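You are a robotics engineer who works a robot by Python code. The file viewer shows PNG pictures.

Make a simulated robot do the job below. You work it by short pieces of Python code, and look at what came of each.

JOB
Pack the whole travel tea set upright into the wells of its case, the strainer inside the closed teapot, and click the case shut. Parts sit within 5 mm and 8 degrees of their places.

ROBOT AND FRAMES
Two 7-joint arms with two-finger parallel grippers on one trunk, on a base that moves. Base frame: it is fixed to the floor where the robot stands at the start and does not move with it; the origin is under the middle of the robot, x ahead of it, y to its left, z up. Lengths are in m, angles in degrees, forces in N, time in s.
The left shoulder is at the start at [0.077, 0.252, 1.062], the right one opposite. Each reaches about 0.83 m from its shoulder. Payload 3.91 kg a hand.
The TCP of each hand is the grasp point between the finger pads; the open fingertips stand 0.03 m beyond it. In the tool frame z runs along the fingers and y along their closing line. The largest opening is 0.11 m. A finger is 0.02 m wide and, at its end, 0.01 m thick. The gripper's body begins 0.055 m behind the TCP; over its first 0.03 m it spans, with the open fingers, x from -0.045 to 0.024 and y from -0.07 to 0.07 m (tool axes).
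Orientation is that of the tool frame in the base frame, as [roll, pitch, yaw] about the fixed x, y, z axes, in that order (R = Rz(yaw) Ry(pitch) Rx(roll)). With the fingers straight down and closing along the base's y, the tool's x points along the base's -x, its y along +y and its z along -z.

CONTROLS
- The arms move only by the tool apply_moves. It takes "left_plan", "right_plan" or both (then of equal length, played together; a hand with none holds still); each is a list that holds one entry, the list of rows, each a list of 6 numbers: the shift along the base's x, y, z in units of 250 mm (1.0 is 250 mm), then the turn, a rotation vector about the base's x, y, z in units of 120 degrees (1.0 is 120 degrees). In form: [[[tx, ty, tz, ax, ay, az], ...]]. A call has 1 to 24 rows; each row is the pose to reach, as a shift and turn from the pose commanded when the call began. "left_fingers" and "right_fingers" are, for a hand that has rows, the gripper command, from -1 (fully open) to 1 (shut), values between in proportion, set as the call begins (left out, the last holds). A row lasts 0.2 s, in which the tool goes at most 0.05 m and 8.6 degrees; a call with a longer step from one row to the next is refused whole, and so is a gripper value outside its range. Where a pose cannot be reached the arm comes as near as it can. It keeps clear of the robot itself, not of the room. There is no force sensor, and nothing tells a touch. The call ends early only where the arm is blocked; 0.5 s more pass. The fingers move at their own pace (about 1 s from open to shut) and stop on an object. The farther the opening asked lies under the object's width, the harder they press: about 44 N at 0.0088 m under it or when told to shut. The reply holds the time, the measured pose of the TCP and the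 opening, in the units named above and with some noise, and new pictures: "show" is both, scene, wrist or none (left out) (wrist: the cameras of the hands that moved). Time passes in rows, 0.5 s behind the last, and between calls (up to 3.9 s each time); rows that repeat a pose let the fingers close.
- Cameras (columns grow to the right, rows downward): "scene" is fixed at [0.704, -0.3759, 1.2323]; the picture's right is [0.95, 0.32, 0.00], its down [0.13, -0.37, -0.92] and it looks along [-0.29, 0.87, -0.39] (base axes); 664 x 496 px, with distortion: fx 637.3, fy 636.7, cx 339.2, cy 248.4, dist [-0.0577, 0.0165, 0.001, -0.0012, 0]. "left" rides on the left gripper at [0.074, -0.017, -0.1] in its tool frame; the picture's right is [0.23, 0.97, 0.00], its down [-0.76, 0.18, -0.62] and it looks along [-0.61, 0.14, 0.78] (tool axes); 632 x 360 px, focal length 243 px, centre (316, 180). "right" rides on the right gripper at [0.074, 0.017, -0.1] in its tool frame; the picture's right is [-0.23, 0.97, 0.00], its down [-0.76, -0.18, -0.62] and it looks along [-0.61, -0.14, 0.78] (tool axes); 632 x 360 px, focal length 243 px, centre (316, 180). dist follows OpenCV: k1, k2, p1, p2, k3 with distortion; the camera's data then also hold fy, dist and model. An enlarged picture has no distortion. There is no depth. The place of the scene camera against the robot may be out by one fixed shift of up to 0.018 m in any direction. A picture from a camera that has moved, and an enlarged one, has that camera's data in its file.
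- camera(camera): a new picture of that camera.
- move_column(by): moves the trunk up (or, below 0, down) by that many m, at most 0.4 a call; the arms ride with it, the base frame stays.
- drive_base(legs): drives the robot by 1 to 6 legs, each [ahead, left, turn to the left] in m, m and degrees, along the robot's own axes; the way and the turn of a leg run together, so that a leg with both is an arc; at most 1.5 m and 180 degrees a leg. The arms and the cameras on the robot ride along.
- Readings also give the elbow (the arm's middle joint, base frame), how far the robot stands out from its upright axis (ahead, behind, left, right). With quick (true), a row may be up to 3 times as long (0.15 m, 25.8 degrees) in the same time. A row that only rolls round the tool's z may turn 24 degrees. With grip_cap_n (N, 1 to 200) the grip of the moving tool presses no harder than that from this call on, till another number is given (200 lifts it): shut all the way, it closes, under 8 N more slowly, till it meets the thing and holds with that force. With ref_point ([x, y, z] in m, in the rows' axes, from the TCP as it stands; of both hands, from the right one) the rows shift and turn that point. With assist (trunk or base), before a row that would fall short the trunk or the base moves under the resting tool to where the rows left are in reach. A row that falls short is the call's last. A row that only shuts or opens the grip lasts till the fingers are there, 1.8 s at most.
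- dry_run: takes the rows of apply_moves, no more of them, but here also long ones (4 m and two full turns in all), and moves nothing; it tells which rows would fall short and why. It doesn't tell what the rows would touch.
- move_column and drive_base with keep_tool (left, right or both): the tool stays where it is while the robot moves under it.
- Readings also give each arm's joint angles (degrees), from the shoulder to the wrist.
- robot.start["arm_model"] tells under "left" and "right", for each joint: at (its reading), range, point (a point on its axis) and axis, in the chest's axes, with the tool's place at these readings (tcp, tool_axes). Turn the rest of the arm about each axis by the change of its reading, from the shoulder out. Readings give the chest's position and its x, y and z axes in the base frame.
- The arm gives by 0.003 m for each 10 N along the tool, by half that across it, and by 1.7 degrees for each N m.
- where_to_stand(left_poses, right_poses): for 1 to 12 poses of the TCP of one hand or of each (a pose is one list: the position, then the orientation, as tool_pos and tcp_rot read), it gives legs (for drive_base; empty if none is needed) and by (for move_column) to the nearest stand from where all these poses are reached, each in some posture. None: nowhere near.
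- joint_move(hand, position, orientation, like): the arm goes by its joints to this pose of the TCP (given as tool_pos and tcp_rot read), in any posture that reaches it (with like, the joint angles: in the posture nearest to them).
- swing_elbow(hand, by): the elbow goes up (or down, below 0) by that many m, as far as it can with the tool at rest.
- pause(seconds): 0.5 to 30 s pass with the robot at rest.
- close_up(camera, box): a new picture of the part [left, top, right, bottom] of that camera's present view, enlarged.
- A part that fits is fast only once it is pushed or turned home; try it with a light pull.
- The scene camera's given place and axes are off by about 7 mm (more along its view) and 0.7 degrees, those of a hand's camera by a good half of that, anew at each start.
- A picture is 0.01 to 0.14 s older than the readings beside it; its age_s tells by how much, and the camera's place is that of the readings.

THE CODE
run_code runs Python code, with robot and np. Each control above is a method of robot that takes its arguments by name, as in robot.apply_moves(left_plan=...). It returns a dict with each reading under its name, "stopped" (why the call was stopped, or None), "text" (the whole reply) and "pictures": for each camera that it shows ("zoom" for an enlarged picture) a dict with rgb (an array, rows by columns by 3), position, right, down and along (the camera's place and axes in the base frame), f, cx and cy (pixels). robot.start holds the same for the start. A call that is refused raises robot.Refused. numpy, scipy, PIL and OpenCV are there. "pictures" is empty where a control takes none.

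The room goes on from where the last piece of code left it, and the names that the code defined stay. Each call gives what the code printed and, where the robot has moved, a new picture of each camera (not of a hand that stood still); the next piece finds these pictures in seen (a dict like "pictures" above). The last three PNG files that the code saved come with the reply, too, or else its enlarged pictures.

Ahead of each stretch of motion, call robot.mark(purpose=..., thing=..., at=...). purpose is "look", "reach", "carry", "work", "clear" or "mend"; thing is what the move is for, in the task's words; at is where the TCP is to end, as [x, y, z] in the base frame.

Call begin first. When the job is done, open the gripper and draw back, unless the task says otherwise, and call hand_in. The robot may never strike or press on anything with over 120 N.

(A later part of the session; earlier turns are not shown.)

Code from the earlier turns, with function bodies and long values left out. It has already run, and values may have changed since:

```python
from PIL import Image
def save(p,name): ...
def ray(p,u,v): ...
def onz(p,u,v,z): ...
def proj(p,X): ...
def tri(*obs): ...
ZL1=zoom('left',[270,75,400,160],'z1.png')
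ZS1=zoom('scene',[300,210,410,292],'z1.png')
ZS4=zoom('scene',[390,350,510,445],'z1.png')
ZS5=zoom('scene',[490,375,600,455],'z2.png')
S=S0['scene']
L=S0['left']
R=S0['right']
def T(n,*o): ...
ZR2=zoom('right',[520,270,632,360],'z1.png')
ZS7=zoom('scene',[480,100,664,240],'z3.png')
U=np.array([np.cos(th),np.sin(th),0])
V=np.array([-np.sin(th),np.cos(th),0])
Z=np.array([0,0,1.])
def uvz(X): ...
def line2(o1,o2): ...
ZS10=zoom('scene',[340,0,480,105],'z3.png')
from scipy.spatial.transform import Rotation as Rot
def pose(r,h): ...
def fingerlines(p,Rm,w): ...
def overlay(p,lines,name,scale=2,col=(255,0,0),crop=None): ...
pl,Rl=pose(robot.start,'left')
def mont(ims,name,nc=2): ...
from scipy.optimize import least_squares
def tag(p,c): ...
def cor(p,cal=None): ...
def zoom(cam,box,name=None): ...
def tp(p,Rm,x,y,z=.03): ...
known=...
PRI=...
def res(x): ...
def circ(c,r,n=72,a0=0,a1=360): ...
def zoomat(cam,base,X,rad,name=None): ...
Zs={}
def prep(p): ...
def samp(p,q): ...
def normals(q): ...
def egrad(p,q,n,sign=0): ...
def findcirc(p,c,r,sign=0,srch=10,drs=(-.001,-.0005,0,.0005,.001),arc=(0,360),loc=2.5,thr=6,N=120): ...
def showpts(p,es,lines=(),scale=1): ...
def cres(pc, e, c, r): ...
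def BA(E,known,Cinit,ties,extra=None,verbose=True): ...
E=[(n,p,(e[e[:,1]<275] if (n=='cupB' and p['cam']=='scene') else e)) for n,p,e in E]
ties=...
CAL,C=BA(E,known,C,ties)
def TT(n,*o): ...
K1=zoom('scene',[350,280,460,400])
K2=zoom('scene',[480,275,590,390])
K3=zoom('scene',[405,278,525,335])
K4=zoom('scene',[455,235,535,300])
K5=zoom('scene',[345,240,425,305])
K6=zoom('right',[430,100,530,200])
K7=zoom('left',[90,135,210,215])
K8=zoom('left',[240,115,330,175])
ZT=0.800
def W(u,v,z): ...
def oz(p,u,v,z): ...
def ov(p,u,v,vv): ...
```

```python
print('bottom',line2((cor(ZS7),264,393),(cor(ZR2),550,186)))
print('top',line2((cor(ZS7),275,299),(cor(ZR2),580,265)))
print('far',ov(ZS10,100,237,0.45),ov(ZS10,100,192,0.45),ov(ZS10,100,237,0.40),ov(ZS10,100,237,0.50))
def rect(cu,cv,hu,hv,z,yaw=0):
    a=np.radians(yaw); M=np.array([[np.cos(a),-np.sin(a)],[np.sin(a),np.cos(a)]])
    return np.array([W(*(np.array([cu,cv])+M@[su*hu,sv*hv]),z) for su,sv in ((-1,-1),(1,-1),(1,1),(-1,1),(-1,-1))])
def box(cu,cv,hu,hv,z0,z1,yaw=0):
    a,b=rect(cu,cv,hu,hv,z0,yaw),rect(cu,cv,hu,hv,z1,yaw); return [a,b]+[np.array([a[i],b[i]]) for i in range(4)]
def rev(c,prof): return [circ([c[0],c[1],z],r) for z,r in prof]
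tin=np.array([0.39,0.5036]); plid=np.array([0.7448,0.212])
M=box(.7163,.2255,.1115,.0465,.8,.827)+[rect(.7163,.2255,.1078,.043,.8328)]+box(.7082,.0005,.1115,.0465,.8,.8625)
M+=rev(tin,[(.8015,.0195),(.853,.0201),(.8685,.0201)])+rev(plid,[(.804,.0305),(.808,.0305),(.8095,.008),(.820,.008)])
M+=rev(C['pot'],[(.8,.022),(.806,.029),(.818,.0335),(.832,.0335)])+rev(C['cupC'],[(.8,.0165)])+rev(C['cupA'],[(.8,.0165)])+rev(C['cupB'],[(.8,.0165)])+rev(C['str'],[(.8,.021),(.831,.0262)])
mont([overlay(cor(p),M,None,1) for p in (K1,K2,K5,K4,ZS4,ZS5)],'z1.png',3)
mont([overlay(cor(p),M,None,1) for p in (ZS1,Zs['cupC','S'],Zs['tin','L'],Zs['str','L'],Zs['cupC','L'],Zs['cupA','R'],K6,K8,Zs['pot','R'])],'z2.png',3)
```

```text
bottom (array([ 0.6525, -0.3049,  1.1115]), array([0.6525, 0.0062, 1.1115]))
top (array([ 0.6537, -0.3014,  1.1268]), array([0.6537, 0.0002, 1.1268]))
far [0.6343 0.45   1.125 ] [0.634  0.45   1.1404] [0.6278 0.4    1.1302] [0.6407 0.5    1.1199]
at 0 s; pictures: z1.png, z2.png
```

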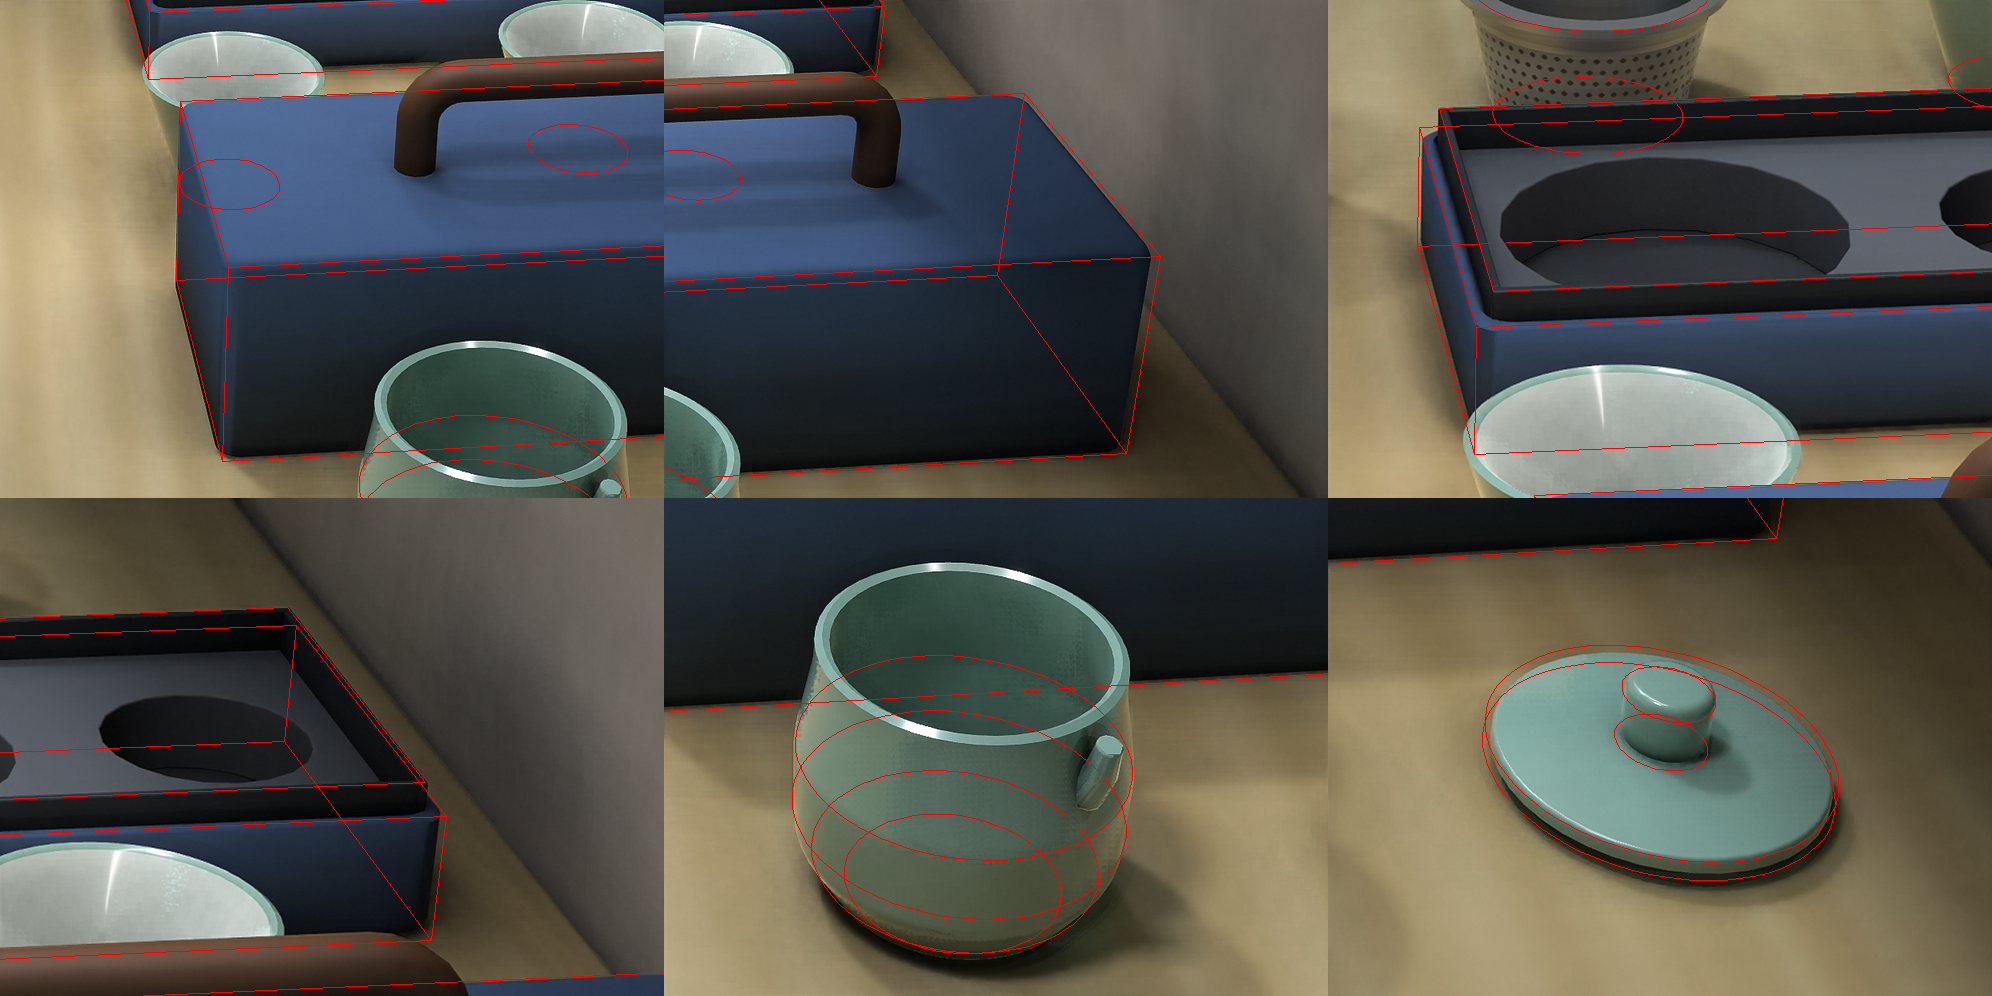

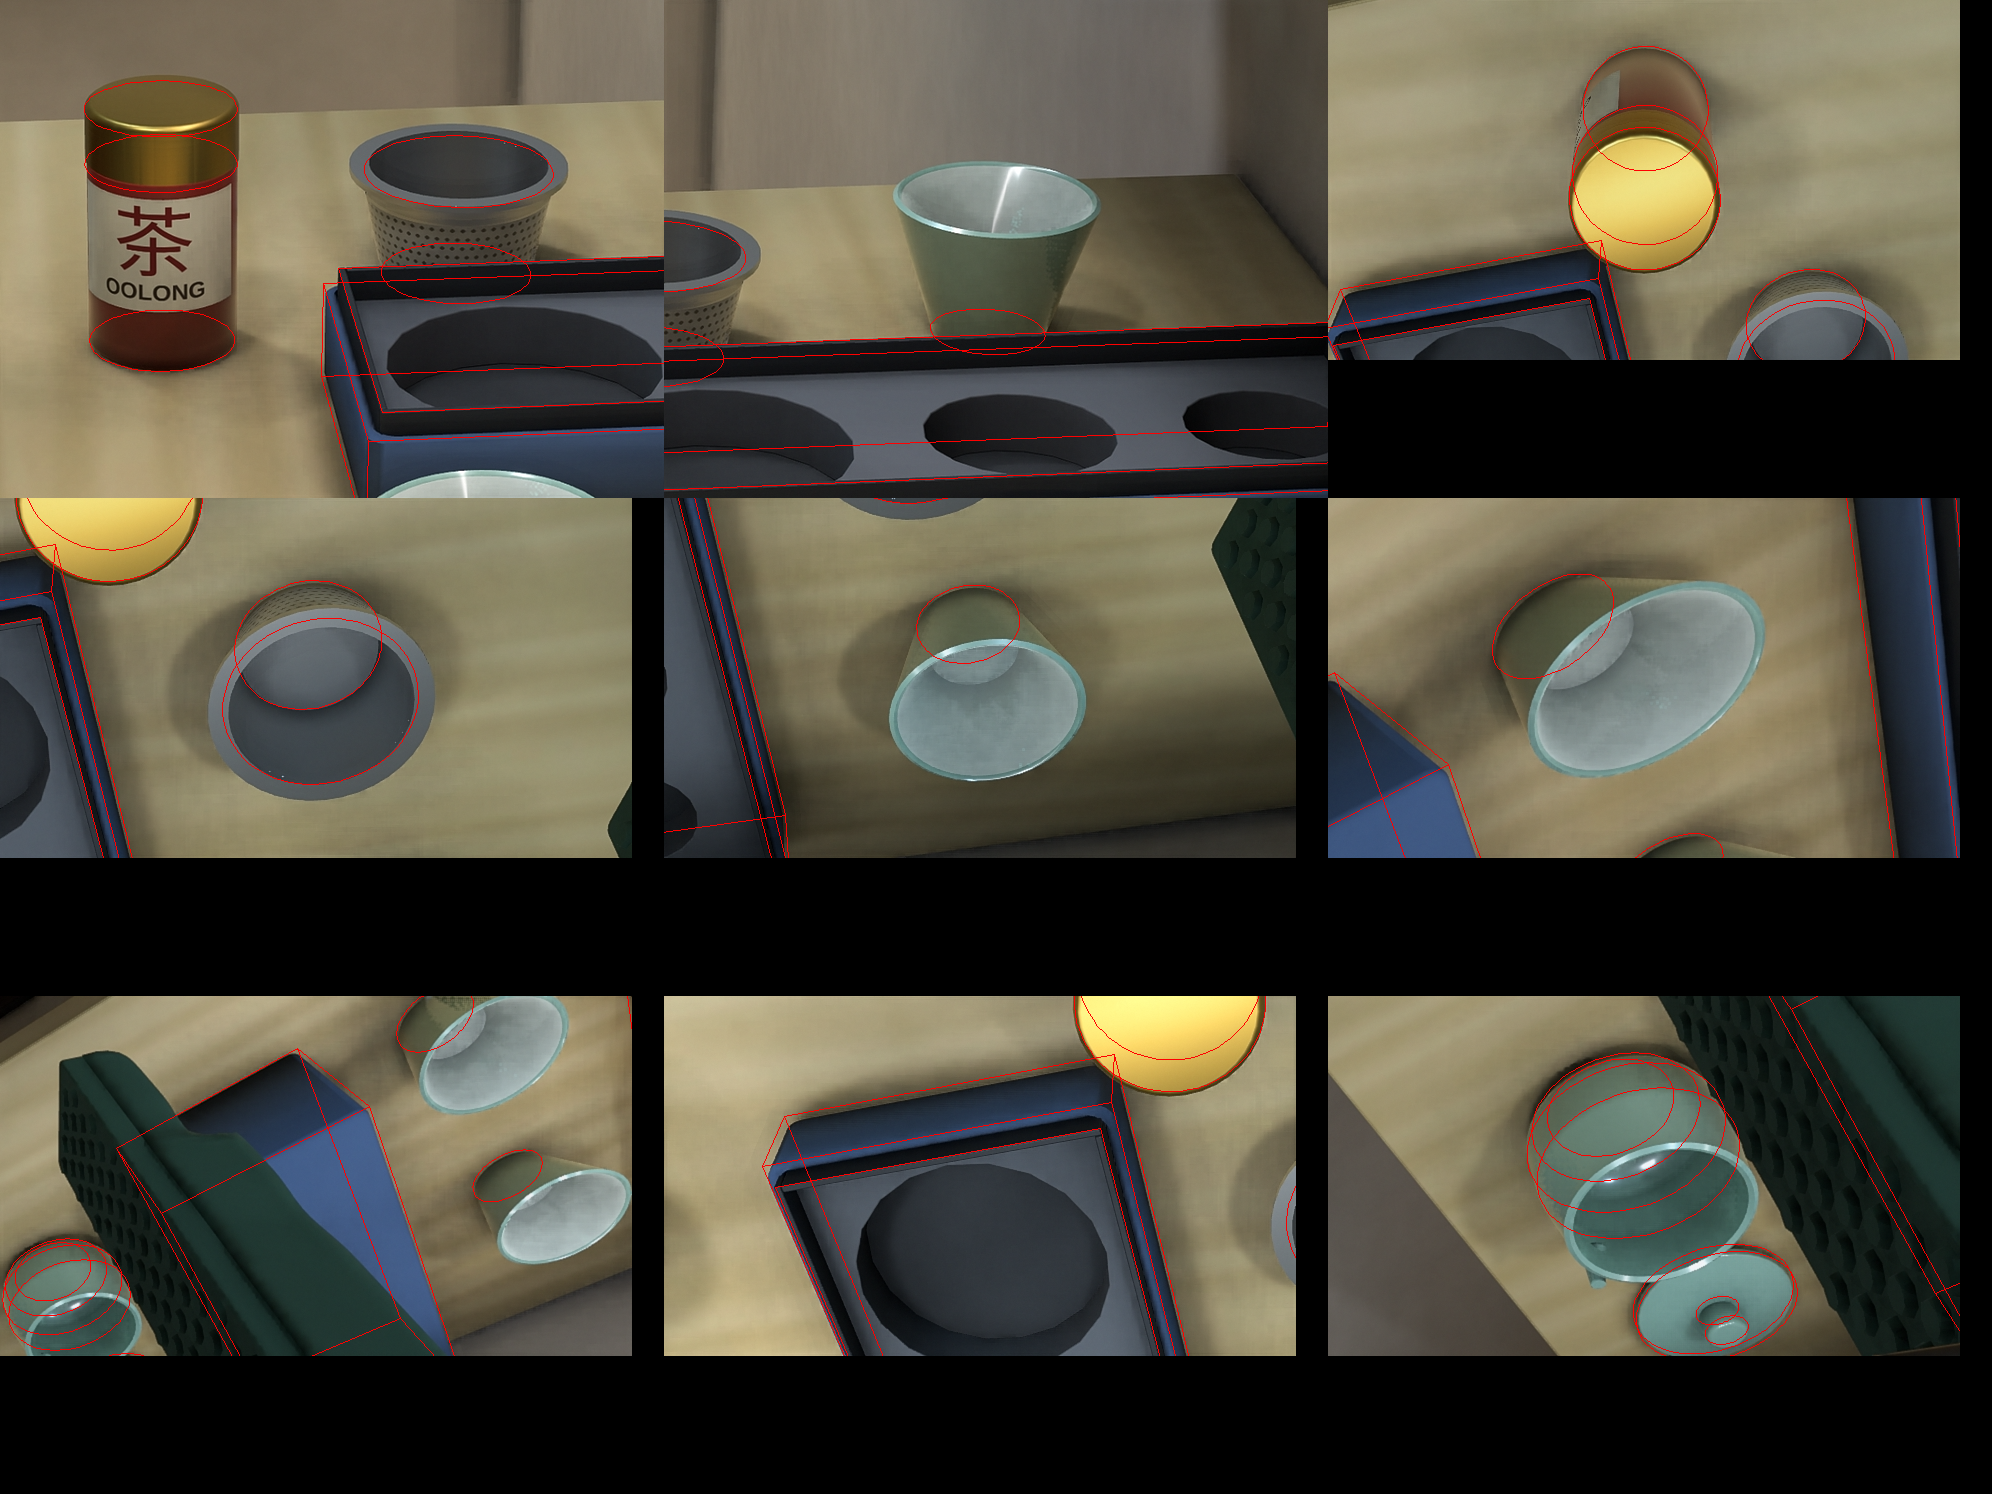

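```python
from scipy.spatial.transform import Slerp
def RR(tilt,yaw=0):
    a=np.cos(np.radians(yaw))*U+np.sin(np.radians(yaw))*V; t=np.radians(tilt)
    z=np.sin(t)*a-np.cos(t)*Z; y=np.cross(Z,a); return np.stack([np.cross(y,z),y,z],1)
CMD=[pl.copy(),Rot.from_euler('xyz',[180,0,180],degrees=True).as_matrix()]
def rows_of(poses,base=None):
    p0,R0=base or CMD
    return [np.r_[(p-p0)/0.25,Rot.from_matrix(Rm@R0.T).as_rotvec(degrees=True)/120].tolist() for p,Rm in poses]
def G(pt,tilt,yaw=0,s=0.018,x=0.0):
    Rm=RR(tilt,yaw); return (np.array(pt)-Rm@np.array([x,0,s]),Rm)
key=[G(W(.52,.2956,.91),52),G(W(.5642,.2956,.856),52),G(W(.5642,.2956,.905),52),G(W(.794,.225,.901),52),G(W(.794,.225,.8635),52),G(W(.75,.28,.92),45),
G(W(.75,.3445,.842),42),G(W(.729,.225,.90),42),G(W(.622,.104,.842),45),G(W(.729,.225,.91),45),G(W(.743,.117,.842),45),G(W(.729,.225,.92),45),
G(W(.655,-.109,.93),35,-25),G(W(.655,-.109,.845),35,-25),G(W(.65,.225,.93),35),G(W(.65,.336,.835),35),G(W(.65,.225,.92),35),G(W(.7655,-.117,.93),35),G(W(.7655,-.117,.818),35),G(W(.65,.225,.93),35),G(W(.708,0,.89),52),G(W(.708,0,.985),52),G(W(.716,.225,.985),52),G(W(.716,.225,.915),52)]
r=robot.dry_run(left_plan=[rows_of(key)]); print(r['text']); print({k:v for k,v in r.items() if k!='text'})
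```

```text
left hand would fall short: row 1, 2, 3 (row 1: joint 4 at its end (1 is at the shoulder); short by 0.046 m and 18.0 degrees; another posture of the arm reaches the last pose; with assist the robot looks for a place from which the rows are in reach)
{'stopped': None, 'left hand would fall short': 'row 1, 2, 3 (row 1: joint 4 at its end (1 is at the shoulder); short by 0.046 m and 18.0 degrees; another posture of the arm reaches the last pose; with assist the robot looks for a place from which the rows are in reach)', 'pictures': {}}
at 0 s; pictures: scene
```

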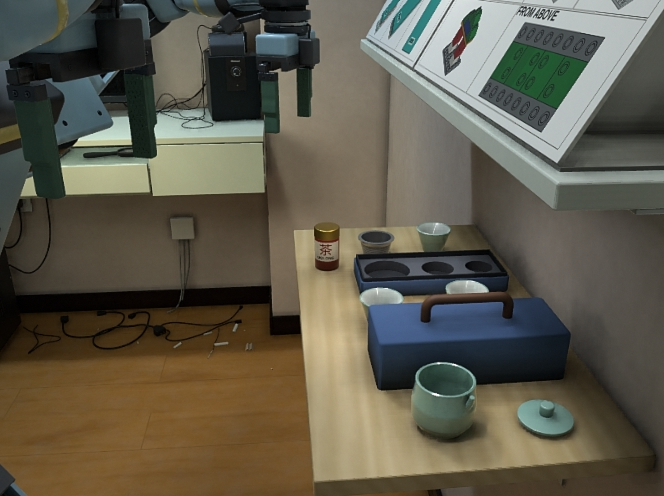

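```python
AM=robot.start['arm_model']['left']
LIM=np.array(AM['range'])
def chest(r): return np.array(r['chest position']),np.array(r['chest axes']).T
CH=chest(robot.start)
def fk(q,ch=None,am=AM):
    cp,cR=ch or CH; Rm=np.eye(3); t=np.zeros(3); P=[];A=[]
    for i in range(7):
        a=np.array(am['axis'][i]); a/=np.linalg.norm(a); p=np.array(am['point'][i])
        P.append(cp+cR@(Rm@p+t)); A.append(cR@Rm@a)
        Ri=Rot.from_rotvec(a*np.radians(q[i]-am['at'][i])).as_matrix()
        t=Rm@(p-Ri@p)+t; Rm=Rm@Ri
    return cp+cR@(Rm@np.array(am['tcp'])+t), cR@Rm@np.array(am['tool_axes']).T, np.array(P),np.array(A)
q0=np.array(robot.start['left_joint angles']); a=fk(q0); print(a[0],a[1]); print(uvz(a[2]))
def ik(q,p,Rm,ch=None,it=30,k=0.0):
    q=np.array(q,float)
    for _ in range(it):
        x,Rx,P,A=fk(q,ch); e=np.r_[p-x,0.3*Rot.from_matrix(Rm@Rx.T).as_rotvec()]
        J=np.vstack([np.cross(A,x-P).T,0.3*A.T]); Jp=J.T@np.linalg.inv(J@J.T+1e-5*np.eye(6))
        mid=LIM.mean(1); h=(LIM[:,1]-LIM[:,0])/2; g=-((q-mid)/h)**5
        dq=Jp@e+k*(np.eye(7)-Jp@J)@g
        q=np.clip(q+np.degrees(dq)*min(1,0.3/max(np.abs(dq).max(),1e-9)),LIM[:,0],LIM[:,1])
        if np.linalg.norm(e)<1e-5 and k==0: break
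    return q,np.linalg.norm(e)
def lerp(A,B,n):
    sl=Slerp([0,1],Rot.from_matrix([A[1],B[1]])); return [(A[0]+(B[0]-A[0])*t,sl(t).as_matrix()) for t in np.linspace(0,1,n+1)[1:]]
def sim(keys,q=None,start=None,k=0.02,ch=None):
    q=q0.copy() if q is None else q; cur=start or CMD
    for B in keys:
        for P_ in lerp(cur,B,8): q,e=ik(q,*P_,ch=ch,it=6,k=k)
        cur=B; x,Rx,P,A=fk(q,ch); print(uvz(B[0]),np.round(q),round(e,4),'elb',np.round(uvz(P[3]),2),'wr',np.round(uvz(P[5]),3))
sim(key)
```

```text
[0.3338 0.4964 1.0604] [[-1.     -0.0002 -0.0015]
 [-0.0001  1.     -0.0002]
 [ 0.0015 -0.0003 -1.    ]]
[[0.1452 0.1343 1.0616]
 [0.1743 0.1979 1.0616]
 [0.1936 0.2888 1.0982]
 [0.2655 0.4913 1.1932]
 [0.3548 0.4484 1.2208]
 [0.5104 0.3122 1.2504]
 [0.5103 0.3123 1.1954]]
[0.5058 0.2956 0.9211] [ 95. 125. -80. 144.  30. -52.  85.] 0.0951 elb [0.16 0.52 1.14] wr [0.388 0.337 1.04 ]
[0.55   0.2956 0.8671] [ 94. 112. -87. 144.  18. -53.  91.] 0.0 elb [0.23 0.52 1.11] wr [0.4   0.296 0.984]
[0.55   0.2956 0.9161] [ 94. 116. -77. 144.  32. -54.  83.] 0.0151 elb [0.21 0.52 1.12] wr [0.407 0.301 1.033]
[0.7798 0.225  0.9121] [ 97.  74. -65. 100.  40. -60.  60.] 0.0 elb [0.41 0.44 1.02] wr [0.63  0.225 1.029]
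[0.7798 0.225  0.8746] [ 93.  74. -66.  99.  36. -56.  64.] 0.0 elb [0.4  0.43 1.01] wr [0.63  0.225 0.992]
[0.7373 0.28   0.9327] [ 97.  85. -62. 105.  55. -62.  52.] 0.0 elb [0.36 0.47 1.05] wr [0.603 0.28  1.067]
[0.738  0.3445 0.8554] [ 89.  89. -68.  98.  58. -47.  48.] 0.0 elb [0.34 0.49 1.05] wr [0.611 0.344 0.997]
[0.717  0.225  0.9134] [ 96.  79. -62. 110.  51. -70.  59.] 0.0 elb [0.39 0.46 1.04] wr [0.59  0.225 1.055]
[0.6093 0.104  0.8547] [ 90.  67. -68. 131.  31. -88.  86.] 0.0 elb [0.42 0.41 0.99] wr [0.475 0.104 0.989]
[0.7163 0.225  0.9227] [ 96.  80. -62. 112.  49. -69.  61.] 0.0 elb [0.38 0.46 1.04] wr [0.582 0.225 1.057]
[0.7303 0.117  0.8547] [ 94.  62. -66. 106.  35. -74.  71.] 0.0 elb [0.44 0.38 0.99] wr [0.596 0.117 0.989]
[0.7163 0.225  0.9327] [ 97.  80. -61. 112.  50. -70.  60.] 0.0 elb [0.38 0.46 1.04] wr [0.582 0.225 1.067]
[ 0.6456 -0.1046  0.9447] [110.  35. -67. 101.  52. -89.  58.] 0.0 elb [0.5  0.23 1.01] wr [ 0.547 -0.059  1.1  ]
[ 0.6456 -0.1046  0.8597] [104.  36. -73. 101.  46. -81.  61.] 0.0 elb [0.49 0.24 0.98] wr [ 0.547 -0.059  1.015]
[0.6397 0.225  0.9447] [103.  86. -63. 123.  63. -80.  62.] 0.0 elb [0.36 0.48 1.06] wr [0.531 0.225 1.1  ]
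[0.6397 0.336  0.8497] [ 92. 101. -74. 117.  59. -51.  55.] 0.0 elb [0.29 0.51 1.09] wr [0.531 0.336 1.005]
[0.6397 0.225  0.9347] [100.  86. -61. 123.  62. -79.  62.] 0.0 elb [0.36 0.48 1.06] wr [0.531 0.225 1.09 ]
[ 0.7552 -0.117   0.9447] [116.  21. -70.  66.  45. -89.  64.] 0.0 elb [0.5  0.15 1.04] wr [ 0.646 -0.117  1.1  ]
[ 0.7552 -0.117   0.8327] [107.  21. -75.  65.  41. -79.  69.] 0.0 elb [0.5  0.15 0.98] wr [ 0.646 -0.117  0.988]
[0.6397 0.225  0.9447] [104.  86. -64. 123.  63. -80.  62.] 0.0 elb [0.36 0.48 1.06] wr [0.531 0.225 1.1  ]
[ 0.6938 -0.      0.9011] [104.  47. -74. 109.  27. -89.  81.] 0.0 elb [0.48 0.3  0.99] wr [ 0.544 -0.     1.018]
[ 0.6938 -0.      0.9961] [114.  46. -70. 109.  37. -96.  76.] 0.0 elb [0.49 0.29 1.03] wr [ 0.544 -0.     1.113]
[0.7018 0.225  0.9961] [108.  84. -66. 118.  49. -73.  62.] 0.0 elb [0.37 0.47 1.06] wr [0.552 0.225 1.113]
[0.7018 0.225  0.9261] [100.  84. -70. 119.  39. -65.  70.] 0.0 elb [0.37 0.47 1.05] wr [0.552 0.225 1.043]
at 0 s; pictures: none, as the robot has not moved
```

```python
def path(way,vmax=0.2,acc=0.4,blend=0.03,vend=None,dend=0.02,vstart=None,dstart=0.015,wmax=38,start=None):
    pts=[tuple(start or CMD)]+list(way); n=len(pts); R0=pts[0][1]
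    Y=np.array([np.r_[p,Rot.from_matrix(Rm@R0.T).as_rotvec()] for p,Rm in pts])
    k=vmax/np.radians(wmax); ln=lambda d:np.maximum(np.linalg.norm(d[...,:3],axis=-1),k*np.linalg.norm(d[...,3:],axis=-1))
    bl=blend if hasattr(blend,'__len__') else [blend]*n
    D=[Y[0]]
    for i in range(1,n-1):
        a,b=Y[i-1]-Y[i],Y[i+1]-Y[i]; la,lb=ln(a),ln(b)
        A=Y[i]+a*min(bl[i-1]/la,0.5 if i>1 else 0.9); B=Y[i]+b*min(bl[i-1]/lb,0.5 if i<n-2 else 0.9)
        D+=list(np.linspace(D[-1],A,60)[1:]); D+=[(1-t)**2*A+2*t*(1-t)*Y[i]+t*t*B for t in np.linspace(0,1,40)[1:]]
    D+=list(np.linspace(D[-1],Y[-1],80)[1:]); D=np.array(D); ds=ln(np.diff(D,axis=0)); keep=np.r_[True,ds>1e-7]; D=D[keep]; ds=ln(np.diff(D,axis=0)); s=np.r_[0,np.cumsum(ds)]
    v=np.full(len(s),vmax)
    t_=np.diff(D[:,:3],axis=0)/ds[:,None]; kap=np.r_[0,np.linalg.norm(np.diff(t_,axis=0),axis=1)/ds[1:],0]; v=np.minimum(v,np.maximum(np.sqrt(acc*1.2/np.maximum(kap,1e-6)),0.05))
    if vend: v[s>s[-1]-dend]=np.minimum(v[s>s[-1]-dend],vend)
    if vstart: v[s<dstart]=np.minimum(v[s<dstart],vstart)
    v[0]=v[-1]=0.0
    for i in range(1,len(s)): v[i]=min(v[i],np.sqrt(v[i-1]**2+2*acc*ds[i-1]))
    for i in range(len(s)-2,-1,-1): v[i]=min(v[i],np.sqrt(v[i+1]**2+2*acc*ds[i]))
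    t=np.r_[0,np.cumsum(2*ds/(v[1:]+v[:-1]))]; N=max(int(np.ceil(t[-1]/0.2)),1)
    out=[]
    for tt in np.linspace(0,t[-1],N+1)[1:]:
        y=np.array([np.interp(tt,t,D[:,j]) for j in range(6)]); out.append((y[:3],Rot.from_rotvec(y[3:]).as_matrix()@R0))
    return out
def shelfgap(p,Rm):
    # least distance of the hand's bodies from the shelf (front edge u .65, underside z 1.11)
    g=[]
    for c,r in (((0,0,-.19),.05),((0,0,-.15),.038),((0,0,-.11),.038),((-.035,0,-.095),.015),((-.035,0,-.06),.015),((0,.06,-.08),.025),((0,-.06,-.08),.025)):
        u,v,z=uvz(p+Rm@np.array(c)); g.append(np.hypot(max(.65-u,0),max(1.11-z,0))-r)
    return min(g)
def check(P):
    r=robot.dry_run(left_plan=[rows_of(P[:24])]); print(len(P),'rows; shelf gap %.3f;'%min(shelfgap(*x) for x in P),r['text'][:300])
LAST=robot.start
def go(P,width=None,cap=None,show=None):
    global CMD,LAST
    assert min(shelfgap(*x) for x in P)>0.012 and len(P)<=24,(len(P),min(shelfgap(*x) for x in P))
    kw={}
    if width is not None: kw['left_fingers']=float(np.clip(1-width/0.055,-1,1))
    if cap is not None: kw['grip_cap_n']=cap
    if show: kw['show']=show
    r=robot.apply_moves(left_plan=[rows_of(P)],**kw); CMD=[P[-1][0].copy(),P[-1][1].copy()]; LAST=r
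    p,Rm=pose(r,'left')
    print('t',r['t'],'stop',r['stopped'],'tcp',uvz(p),'err mm',np.round(uvz(p-CMD[0])*1000,1),'rot',np.round(uvz(Rot.from_matrix(Rm@CMD[1].T).as_rotvec(degrees=True)),2),'w',r['left_width'],'q',r['left_joint angles'],'elb',np.round(uvz(r['left_elbow']),2),'chest',r['chest position'])
    ex=[k for k in r if k not in robot.start]
    if ex: print({k:r[k] for k in ex})
    return r
def up(P,dz=0,du=0,dv=0,back=0): return (P[0]+W(du,dv,dz)-back*P[1][:,2],P[1])
tinG=G(W(.5642,.2956,.856),52,-25)
tinPre=up(tinG,dz=0.045,back=0.03)
P=path([tinPre]); check(P); sim([tinPre,tinG])
```

```text
10 rows; shelf gap 0.091; every row is in reach
[0.5299 0.3116 0.9306] [101. 128. -83. 139.  71. -24.  26.] 0.0 elb [0.14 0.52 1.13] wr [0.394 0.375 1.048]
[0.5513 0.3016 0.8671] [109. 120. -99. 135.  48. -24.  40.] 0.0 elb [0.18 0.53 1.09] wr [0.416 0.365 0.984]
at 0 s; pictures: scene
```

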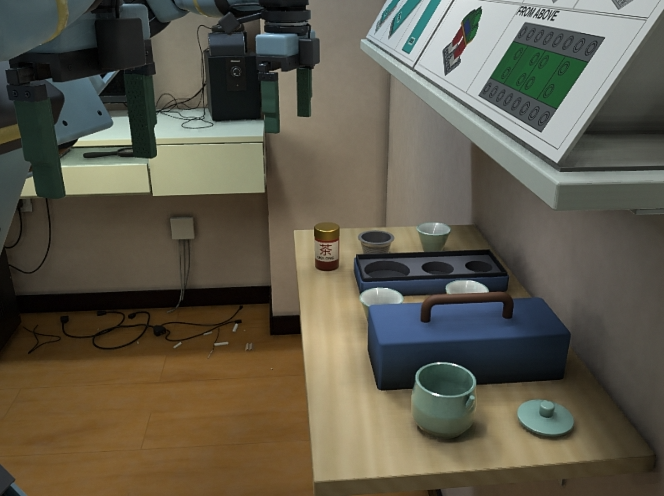

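```python
robot.mark(purpose='reach',thing='tea tin',at=tinG[0].tolist())
r=go(P,width=0.07,cap=20)
```

```text
t 2.4 stop None tcp [0.5325 0.3102 0.9296] err mm [ 2.5 -1.4 -1. ] rot [-0.36 -0.05 -0.09] w 0.0699 q [100.0, 128.2, -82.5, 138.3, 70.9, -22.8, 25.7] elb [0.14 0.52 1.13] chest [0.0603, -0.0001, 1.0725]
{"left joints allow a turn about the tool's z of": [360.0, -160.0]}
at 2 s; pictures: scene, left
```

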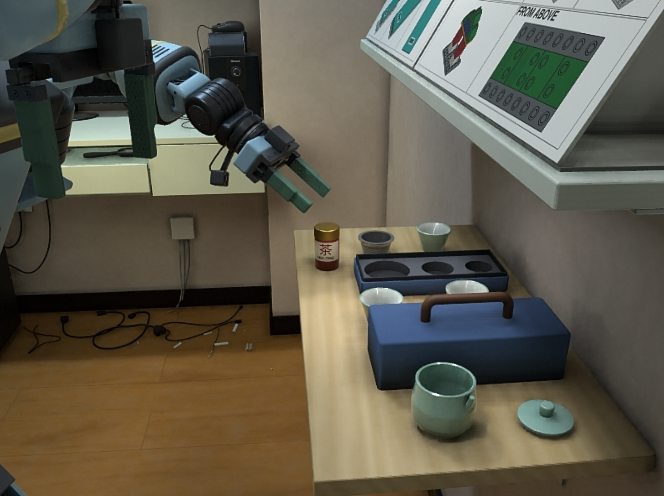

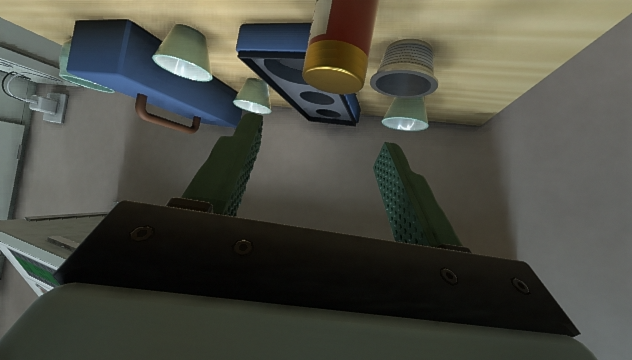

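```python
for i in range(3):
    r=robot.camera(camera='left'); print({k:v for k,v in r.items() if k not in('pictures','text')}); print({k:v for k,v in r['pictures']['left'].items() if k!='rgb'})
print({k:v for k,v in seen['left'].items() if k!='rgb'})
print(CMD[0],CMD[0]+CMD[1]@[0.074,-0.017,-0.1])
L1=tag(r['pictures']['left'],'left'); S1=tag(seen['scene'],'scene')
Z1={n:zoomat('left',L1,C[n][:3],0.05) for n in ('str','cupC','cupA','cupB','w2')}
Z1['tin']=zoomat('left',L1,[*tin,.86],0.04)
MC=M+[circ(C[n][:3],C[n][3]) for n in C]
mont([overlay(cor(p),MC,None,1) for p in Z1.values()],'z1.png',3)
p1,R1=pose(LAST,'left')
G1=zoom('scene',[160,60,360,210]); G2=zoom('scene',[255,150,345,218])
mont([overlay(cor(G1),[circ(p1+R1@[0,0,-.19],.05)],None,1),overlay(cor(G2),fingerlines(p1,R1,.07),None,1)],'z2.png')
```

```text
{'stopped': None, 'taken': ''}
{'position': array([0.2288, 0.4889, 0.9335]), 'right': array([-0.1301,  0.9742, -0.1839]), 'down': array([-0.0203,  0.1828,  0.9829]), 'along': array([ 0.9913,  0.1317, -0.0041]), 'f': 242.6, 'cx': 316.0, 'cy': 180.0, 'age_s': 0.049}
{'stopped': None, 'taken': ''}
{'position': array([0.2288, 0.4889, 0.9335]), 'right': array([-0.1301,  0.9742, -0.1839]), 'down': array([-0.0203,  0.1828,  0.9829]), 'along': array([ 0.9913,  0.1317, -0.0041]), 'f': 242.6, 'cx': 316.0, 'cy': 180.0, 'age_s': 0.049}
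{'stopped': None, 'taken': ''}
{'position': array([0.2288, 0.4889, 0.9335]), 'right': array([-0.1301,  0.9742, -0.1839]), 'down': array([-0.0203,  0.1828,  0.9829]), 'along': array([ 0.9913,  0.1317, -0.0041]), 'f': 242.6, 'cx': 316.0, 'cy': 180.0, 'age_s': 0.049}
{'position': array([0.2288, 0.4889, 0.9335]), 'right': array([-0.1301,  0.9742, -0.1839]), 'down': array([-0.0203,  0.1828,  0.9829]), 'along': array([ 0.9913,  0.1317, -0.0041]), 'f': 242.6, 'cx': 316.0, 'cy': 180.0, 'age_s': 0.049}
[0.3521 0.5039 0.9306] [0.2276 0.4878 0.9338]
at 2 s; pictures: z1.png, z2.png
```

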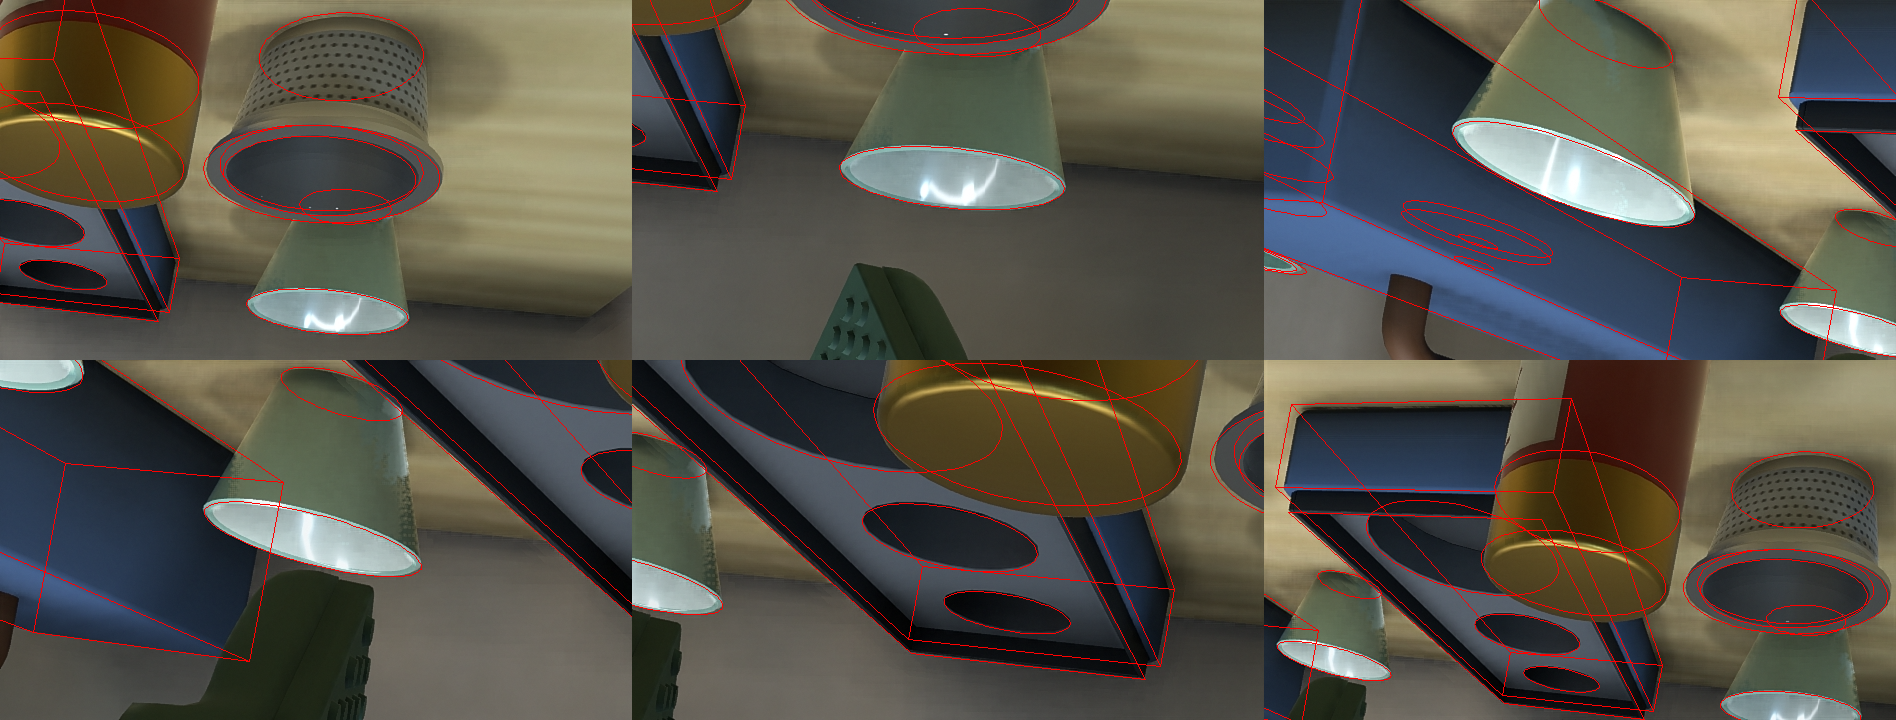

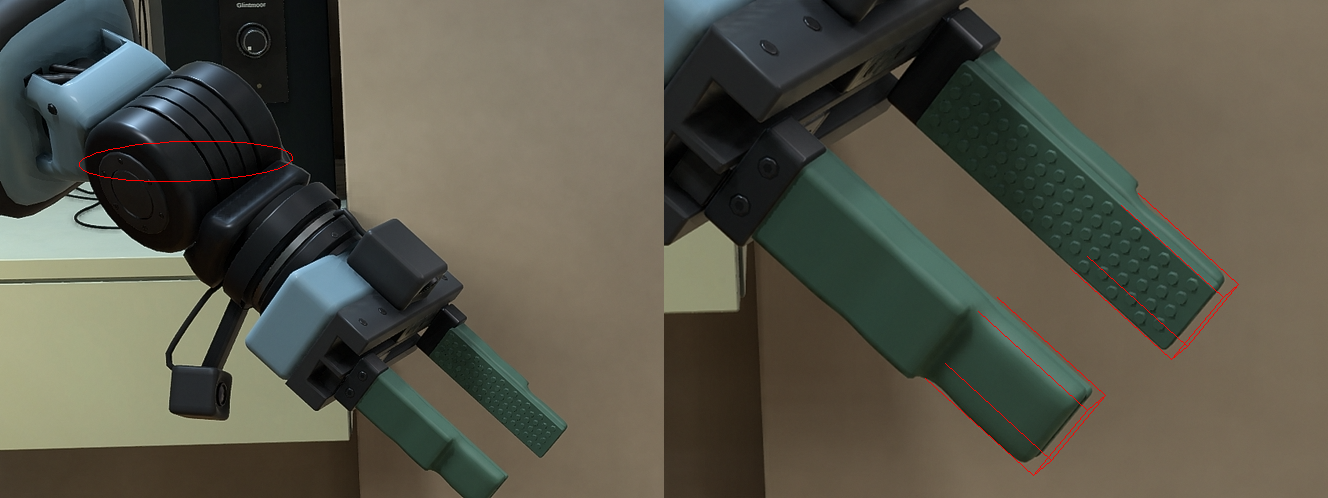

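```python
az=np.arcsin(0.228); el=np.arccos(0.7817)
def mount(sg):
    al=np.array([-np.sin(el)*np.cos(az),sg*np.sin(el)*np.sin(az),np.cos(el)]); ri=np.array([sg*np.sin(az),np.cos(az),0]); return np.array([0.074,-sg*0.0173,-0.1]),np.stack([ri,np.cross(al,ri),al],1)
def toolof(p):
    t,Mt=mount(1 if p['cam']=='left' else -1); Mc=np.stack([p['right'],p['down'],p['along']],1); u_,s_,vt=np.linalg.svd(Mc); Rm=(u_@vt)@Mt.T
    return np.array(p['position'])-Rm@t,Rm
for p in (L,R,L1):
    a,b=toolof(p); print(a,Rot.from_matrix(b).as_euler('xyz',degrees=True))
print(CMD[0],Rot.from_matrix(CMD[1]).as_euler('xyz',degrees=True),LAST['left_tool_pos'],LAST['left_tcp_rot'])
p1,R1=toolof(L1)
G3=zoom('scene',[275,160,345,215]); FL3=zoom('left',[205,95,305,155]); FL4=zoom('left',[340,125,440,185])
mont([overlay(cor(p),[],None,1) for p in (G3,FL3,FL4)]+[overlay(cor(p),fingerlines(p1,R1,.07),None,1) for p in (G3,FL3,FL4)],'z1.png',3)
E1=[]
for n,b in (('str','str'),('stri','str'),('cupC','cupC'),('cupA','cupA'),('cupB','cupB'),('w2','w2'),('w3','w2')):
    e=findcirc(Z1[b],C[n][:3],C[n][3],sign=1 if n[0]=='w' or n=='stri' else (-1 if n[:3]=='cup' else 0),srch=4,drs=(0,),thr=4 if n[0]=='w' else 6); E1.append((n,Z1[b],e))
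mont([showpts(p,[e]) for n,p,e in E1],'z2.png',3)
```

```text
[0.3343 0.496  1.0606] [ 179.9758    0.0032 -179.9455]
[0.3632 0.0381 1.1144] [-179.9783   -0.0176 -179.9444]
[0.3533 0.5049 0.9301] [-179.5864   51.961   179.7176]
[0.3521 0.5039 0.9306] [180.   52.  179.6] [0.355, 0.5037, 0.9296] [-179.5, 52.2, 179.9]
at 2 s; pictures: z1.png, z2.png
```

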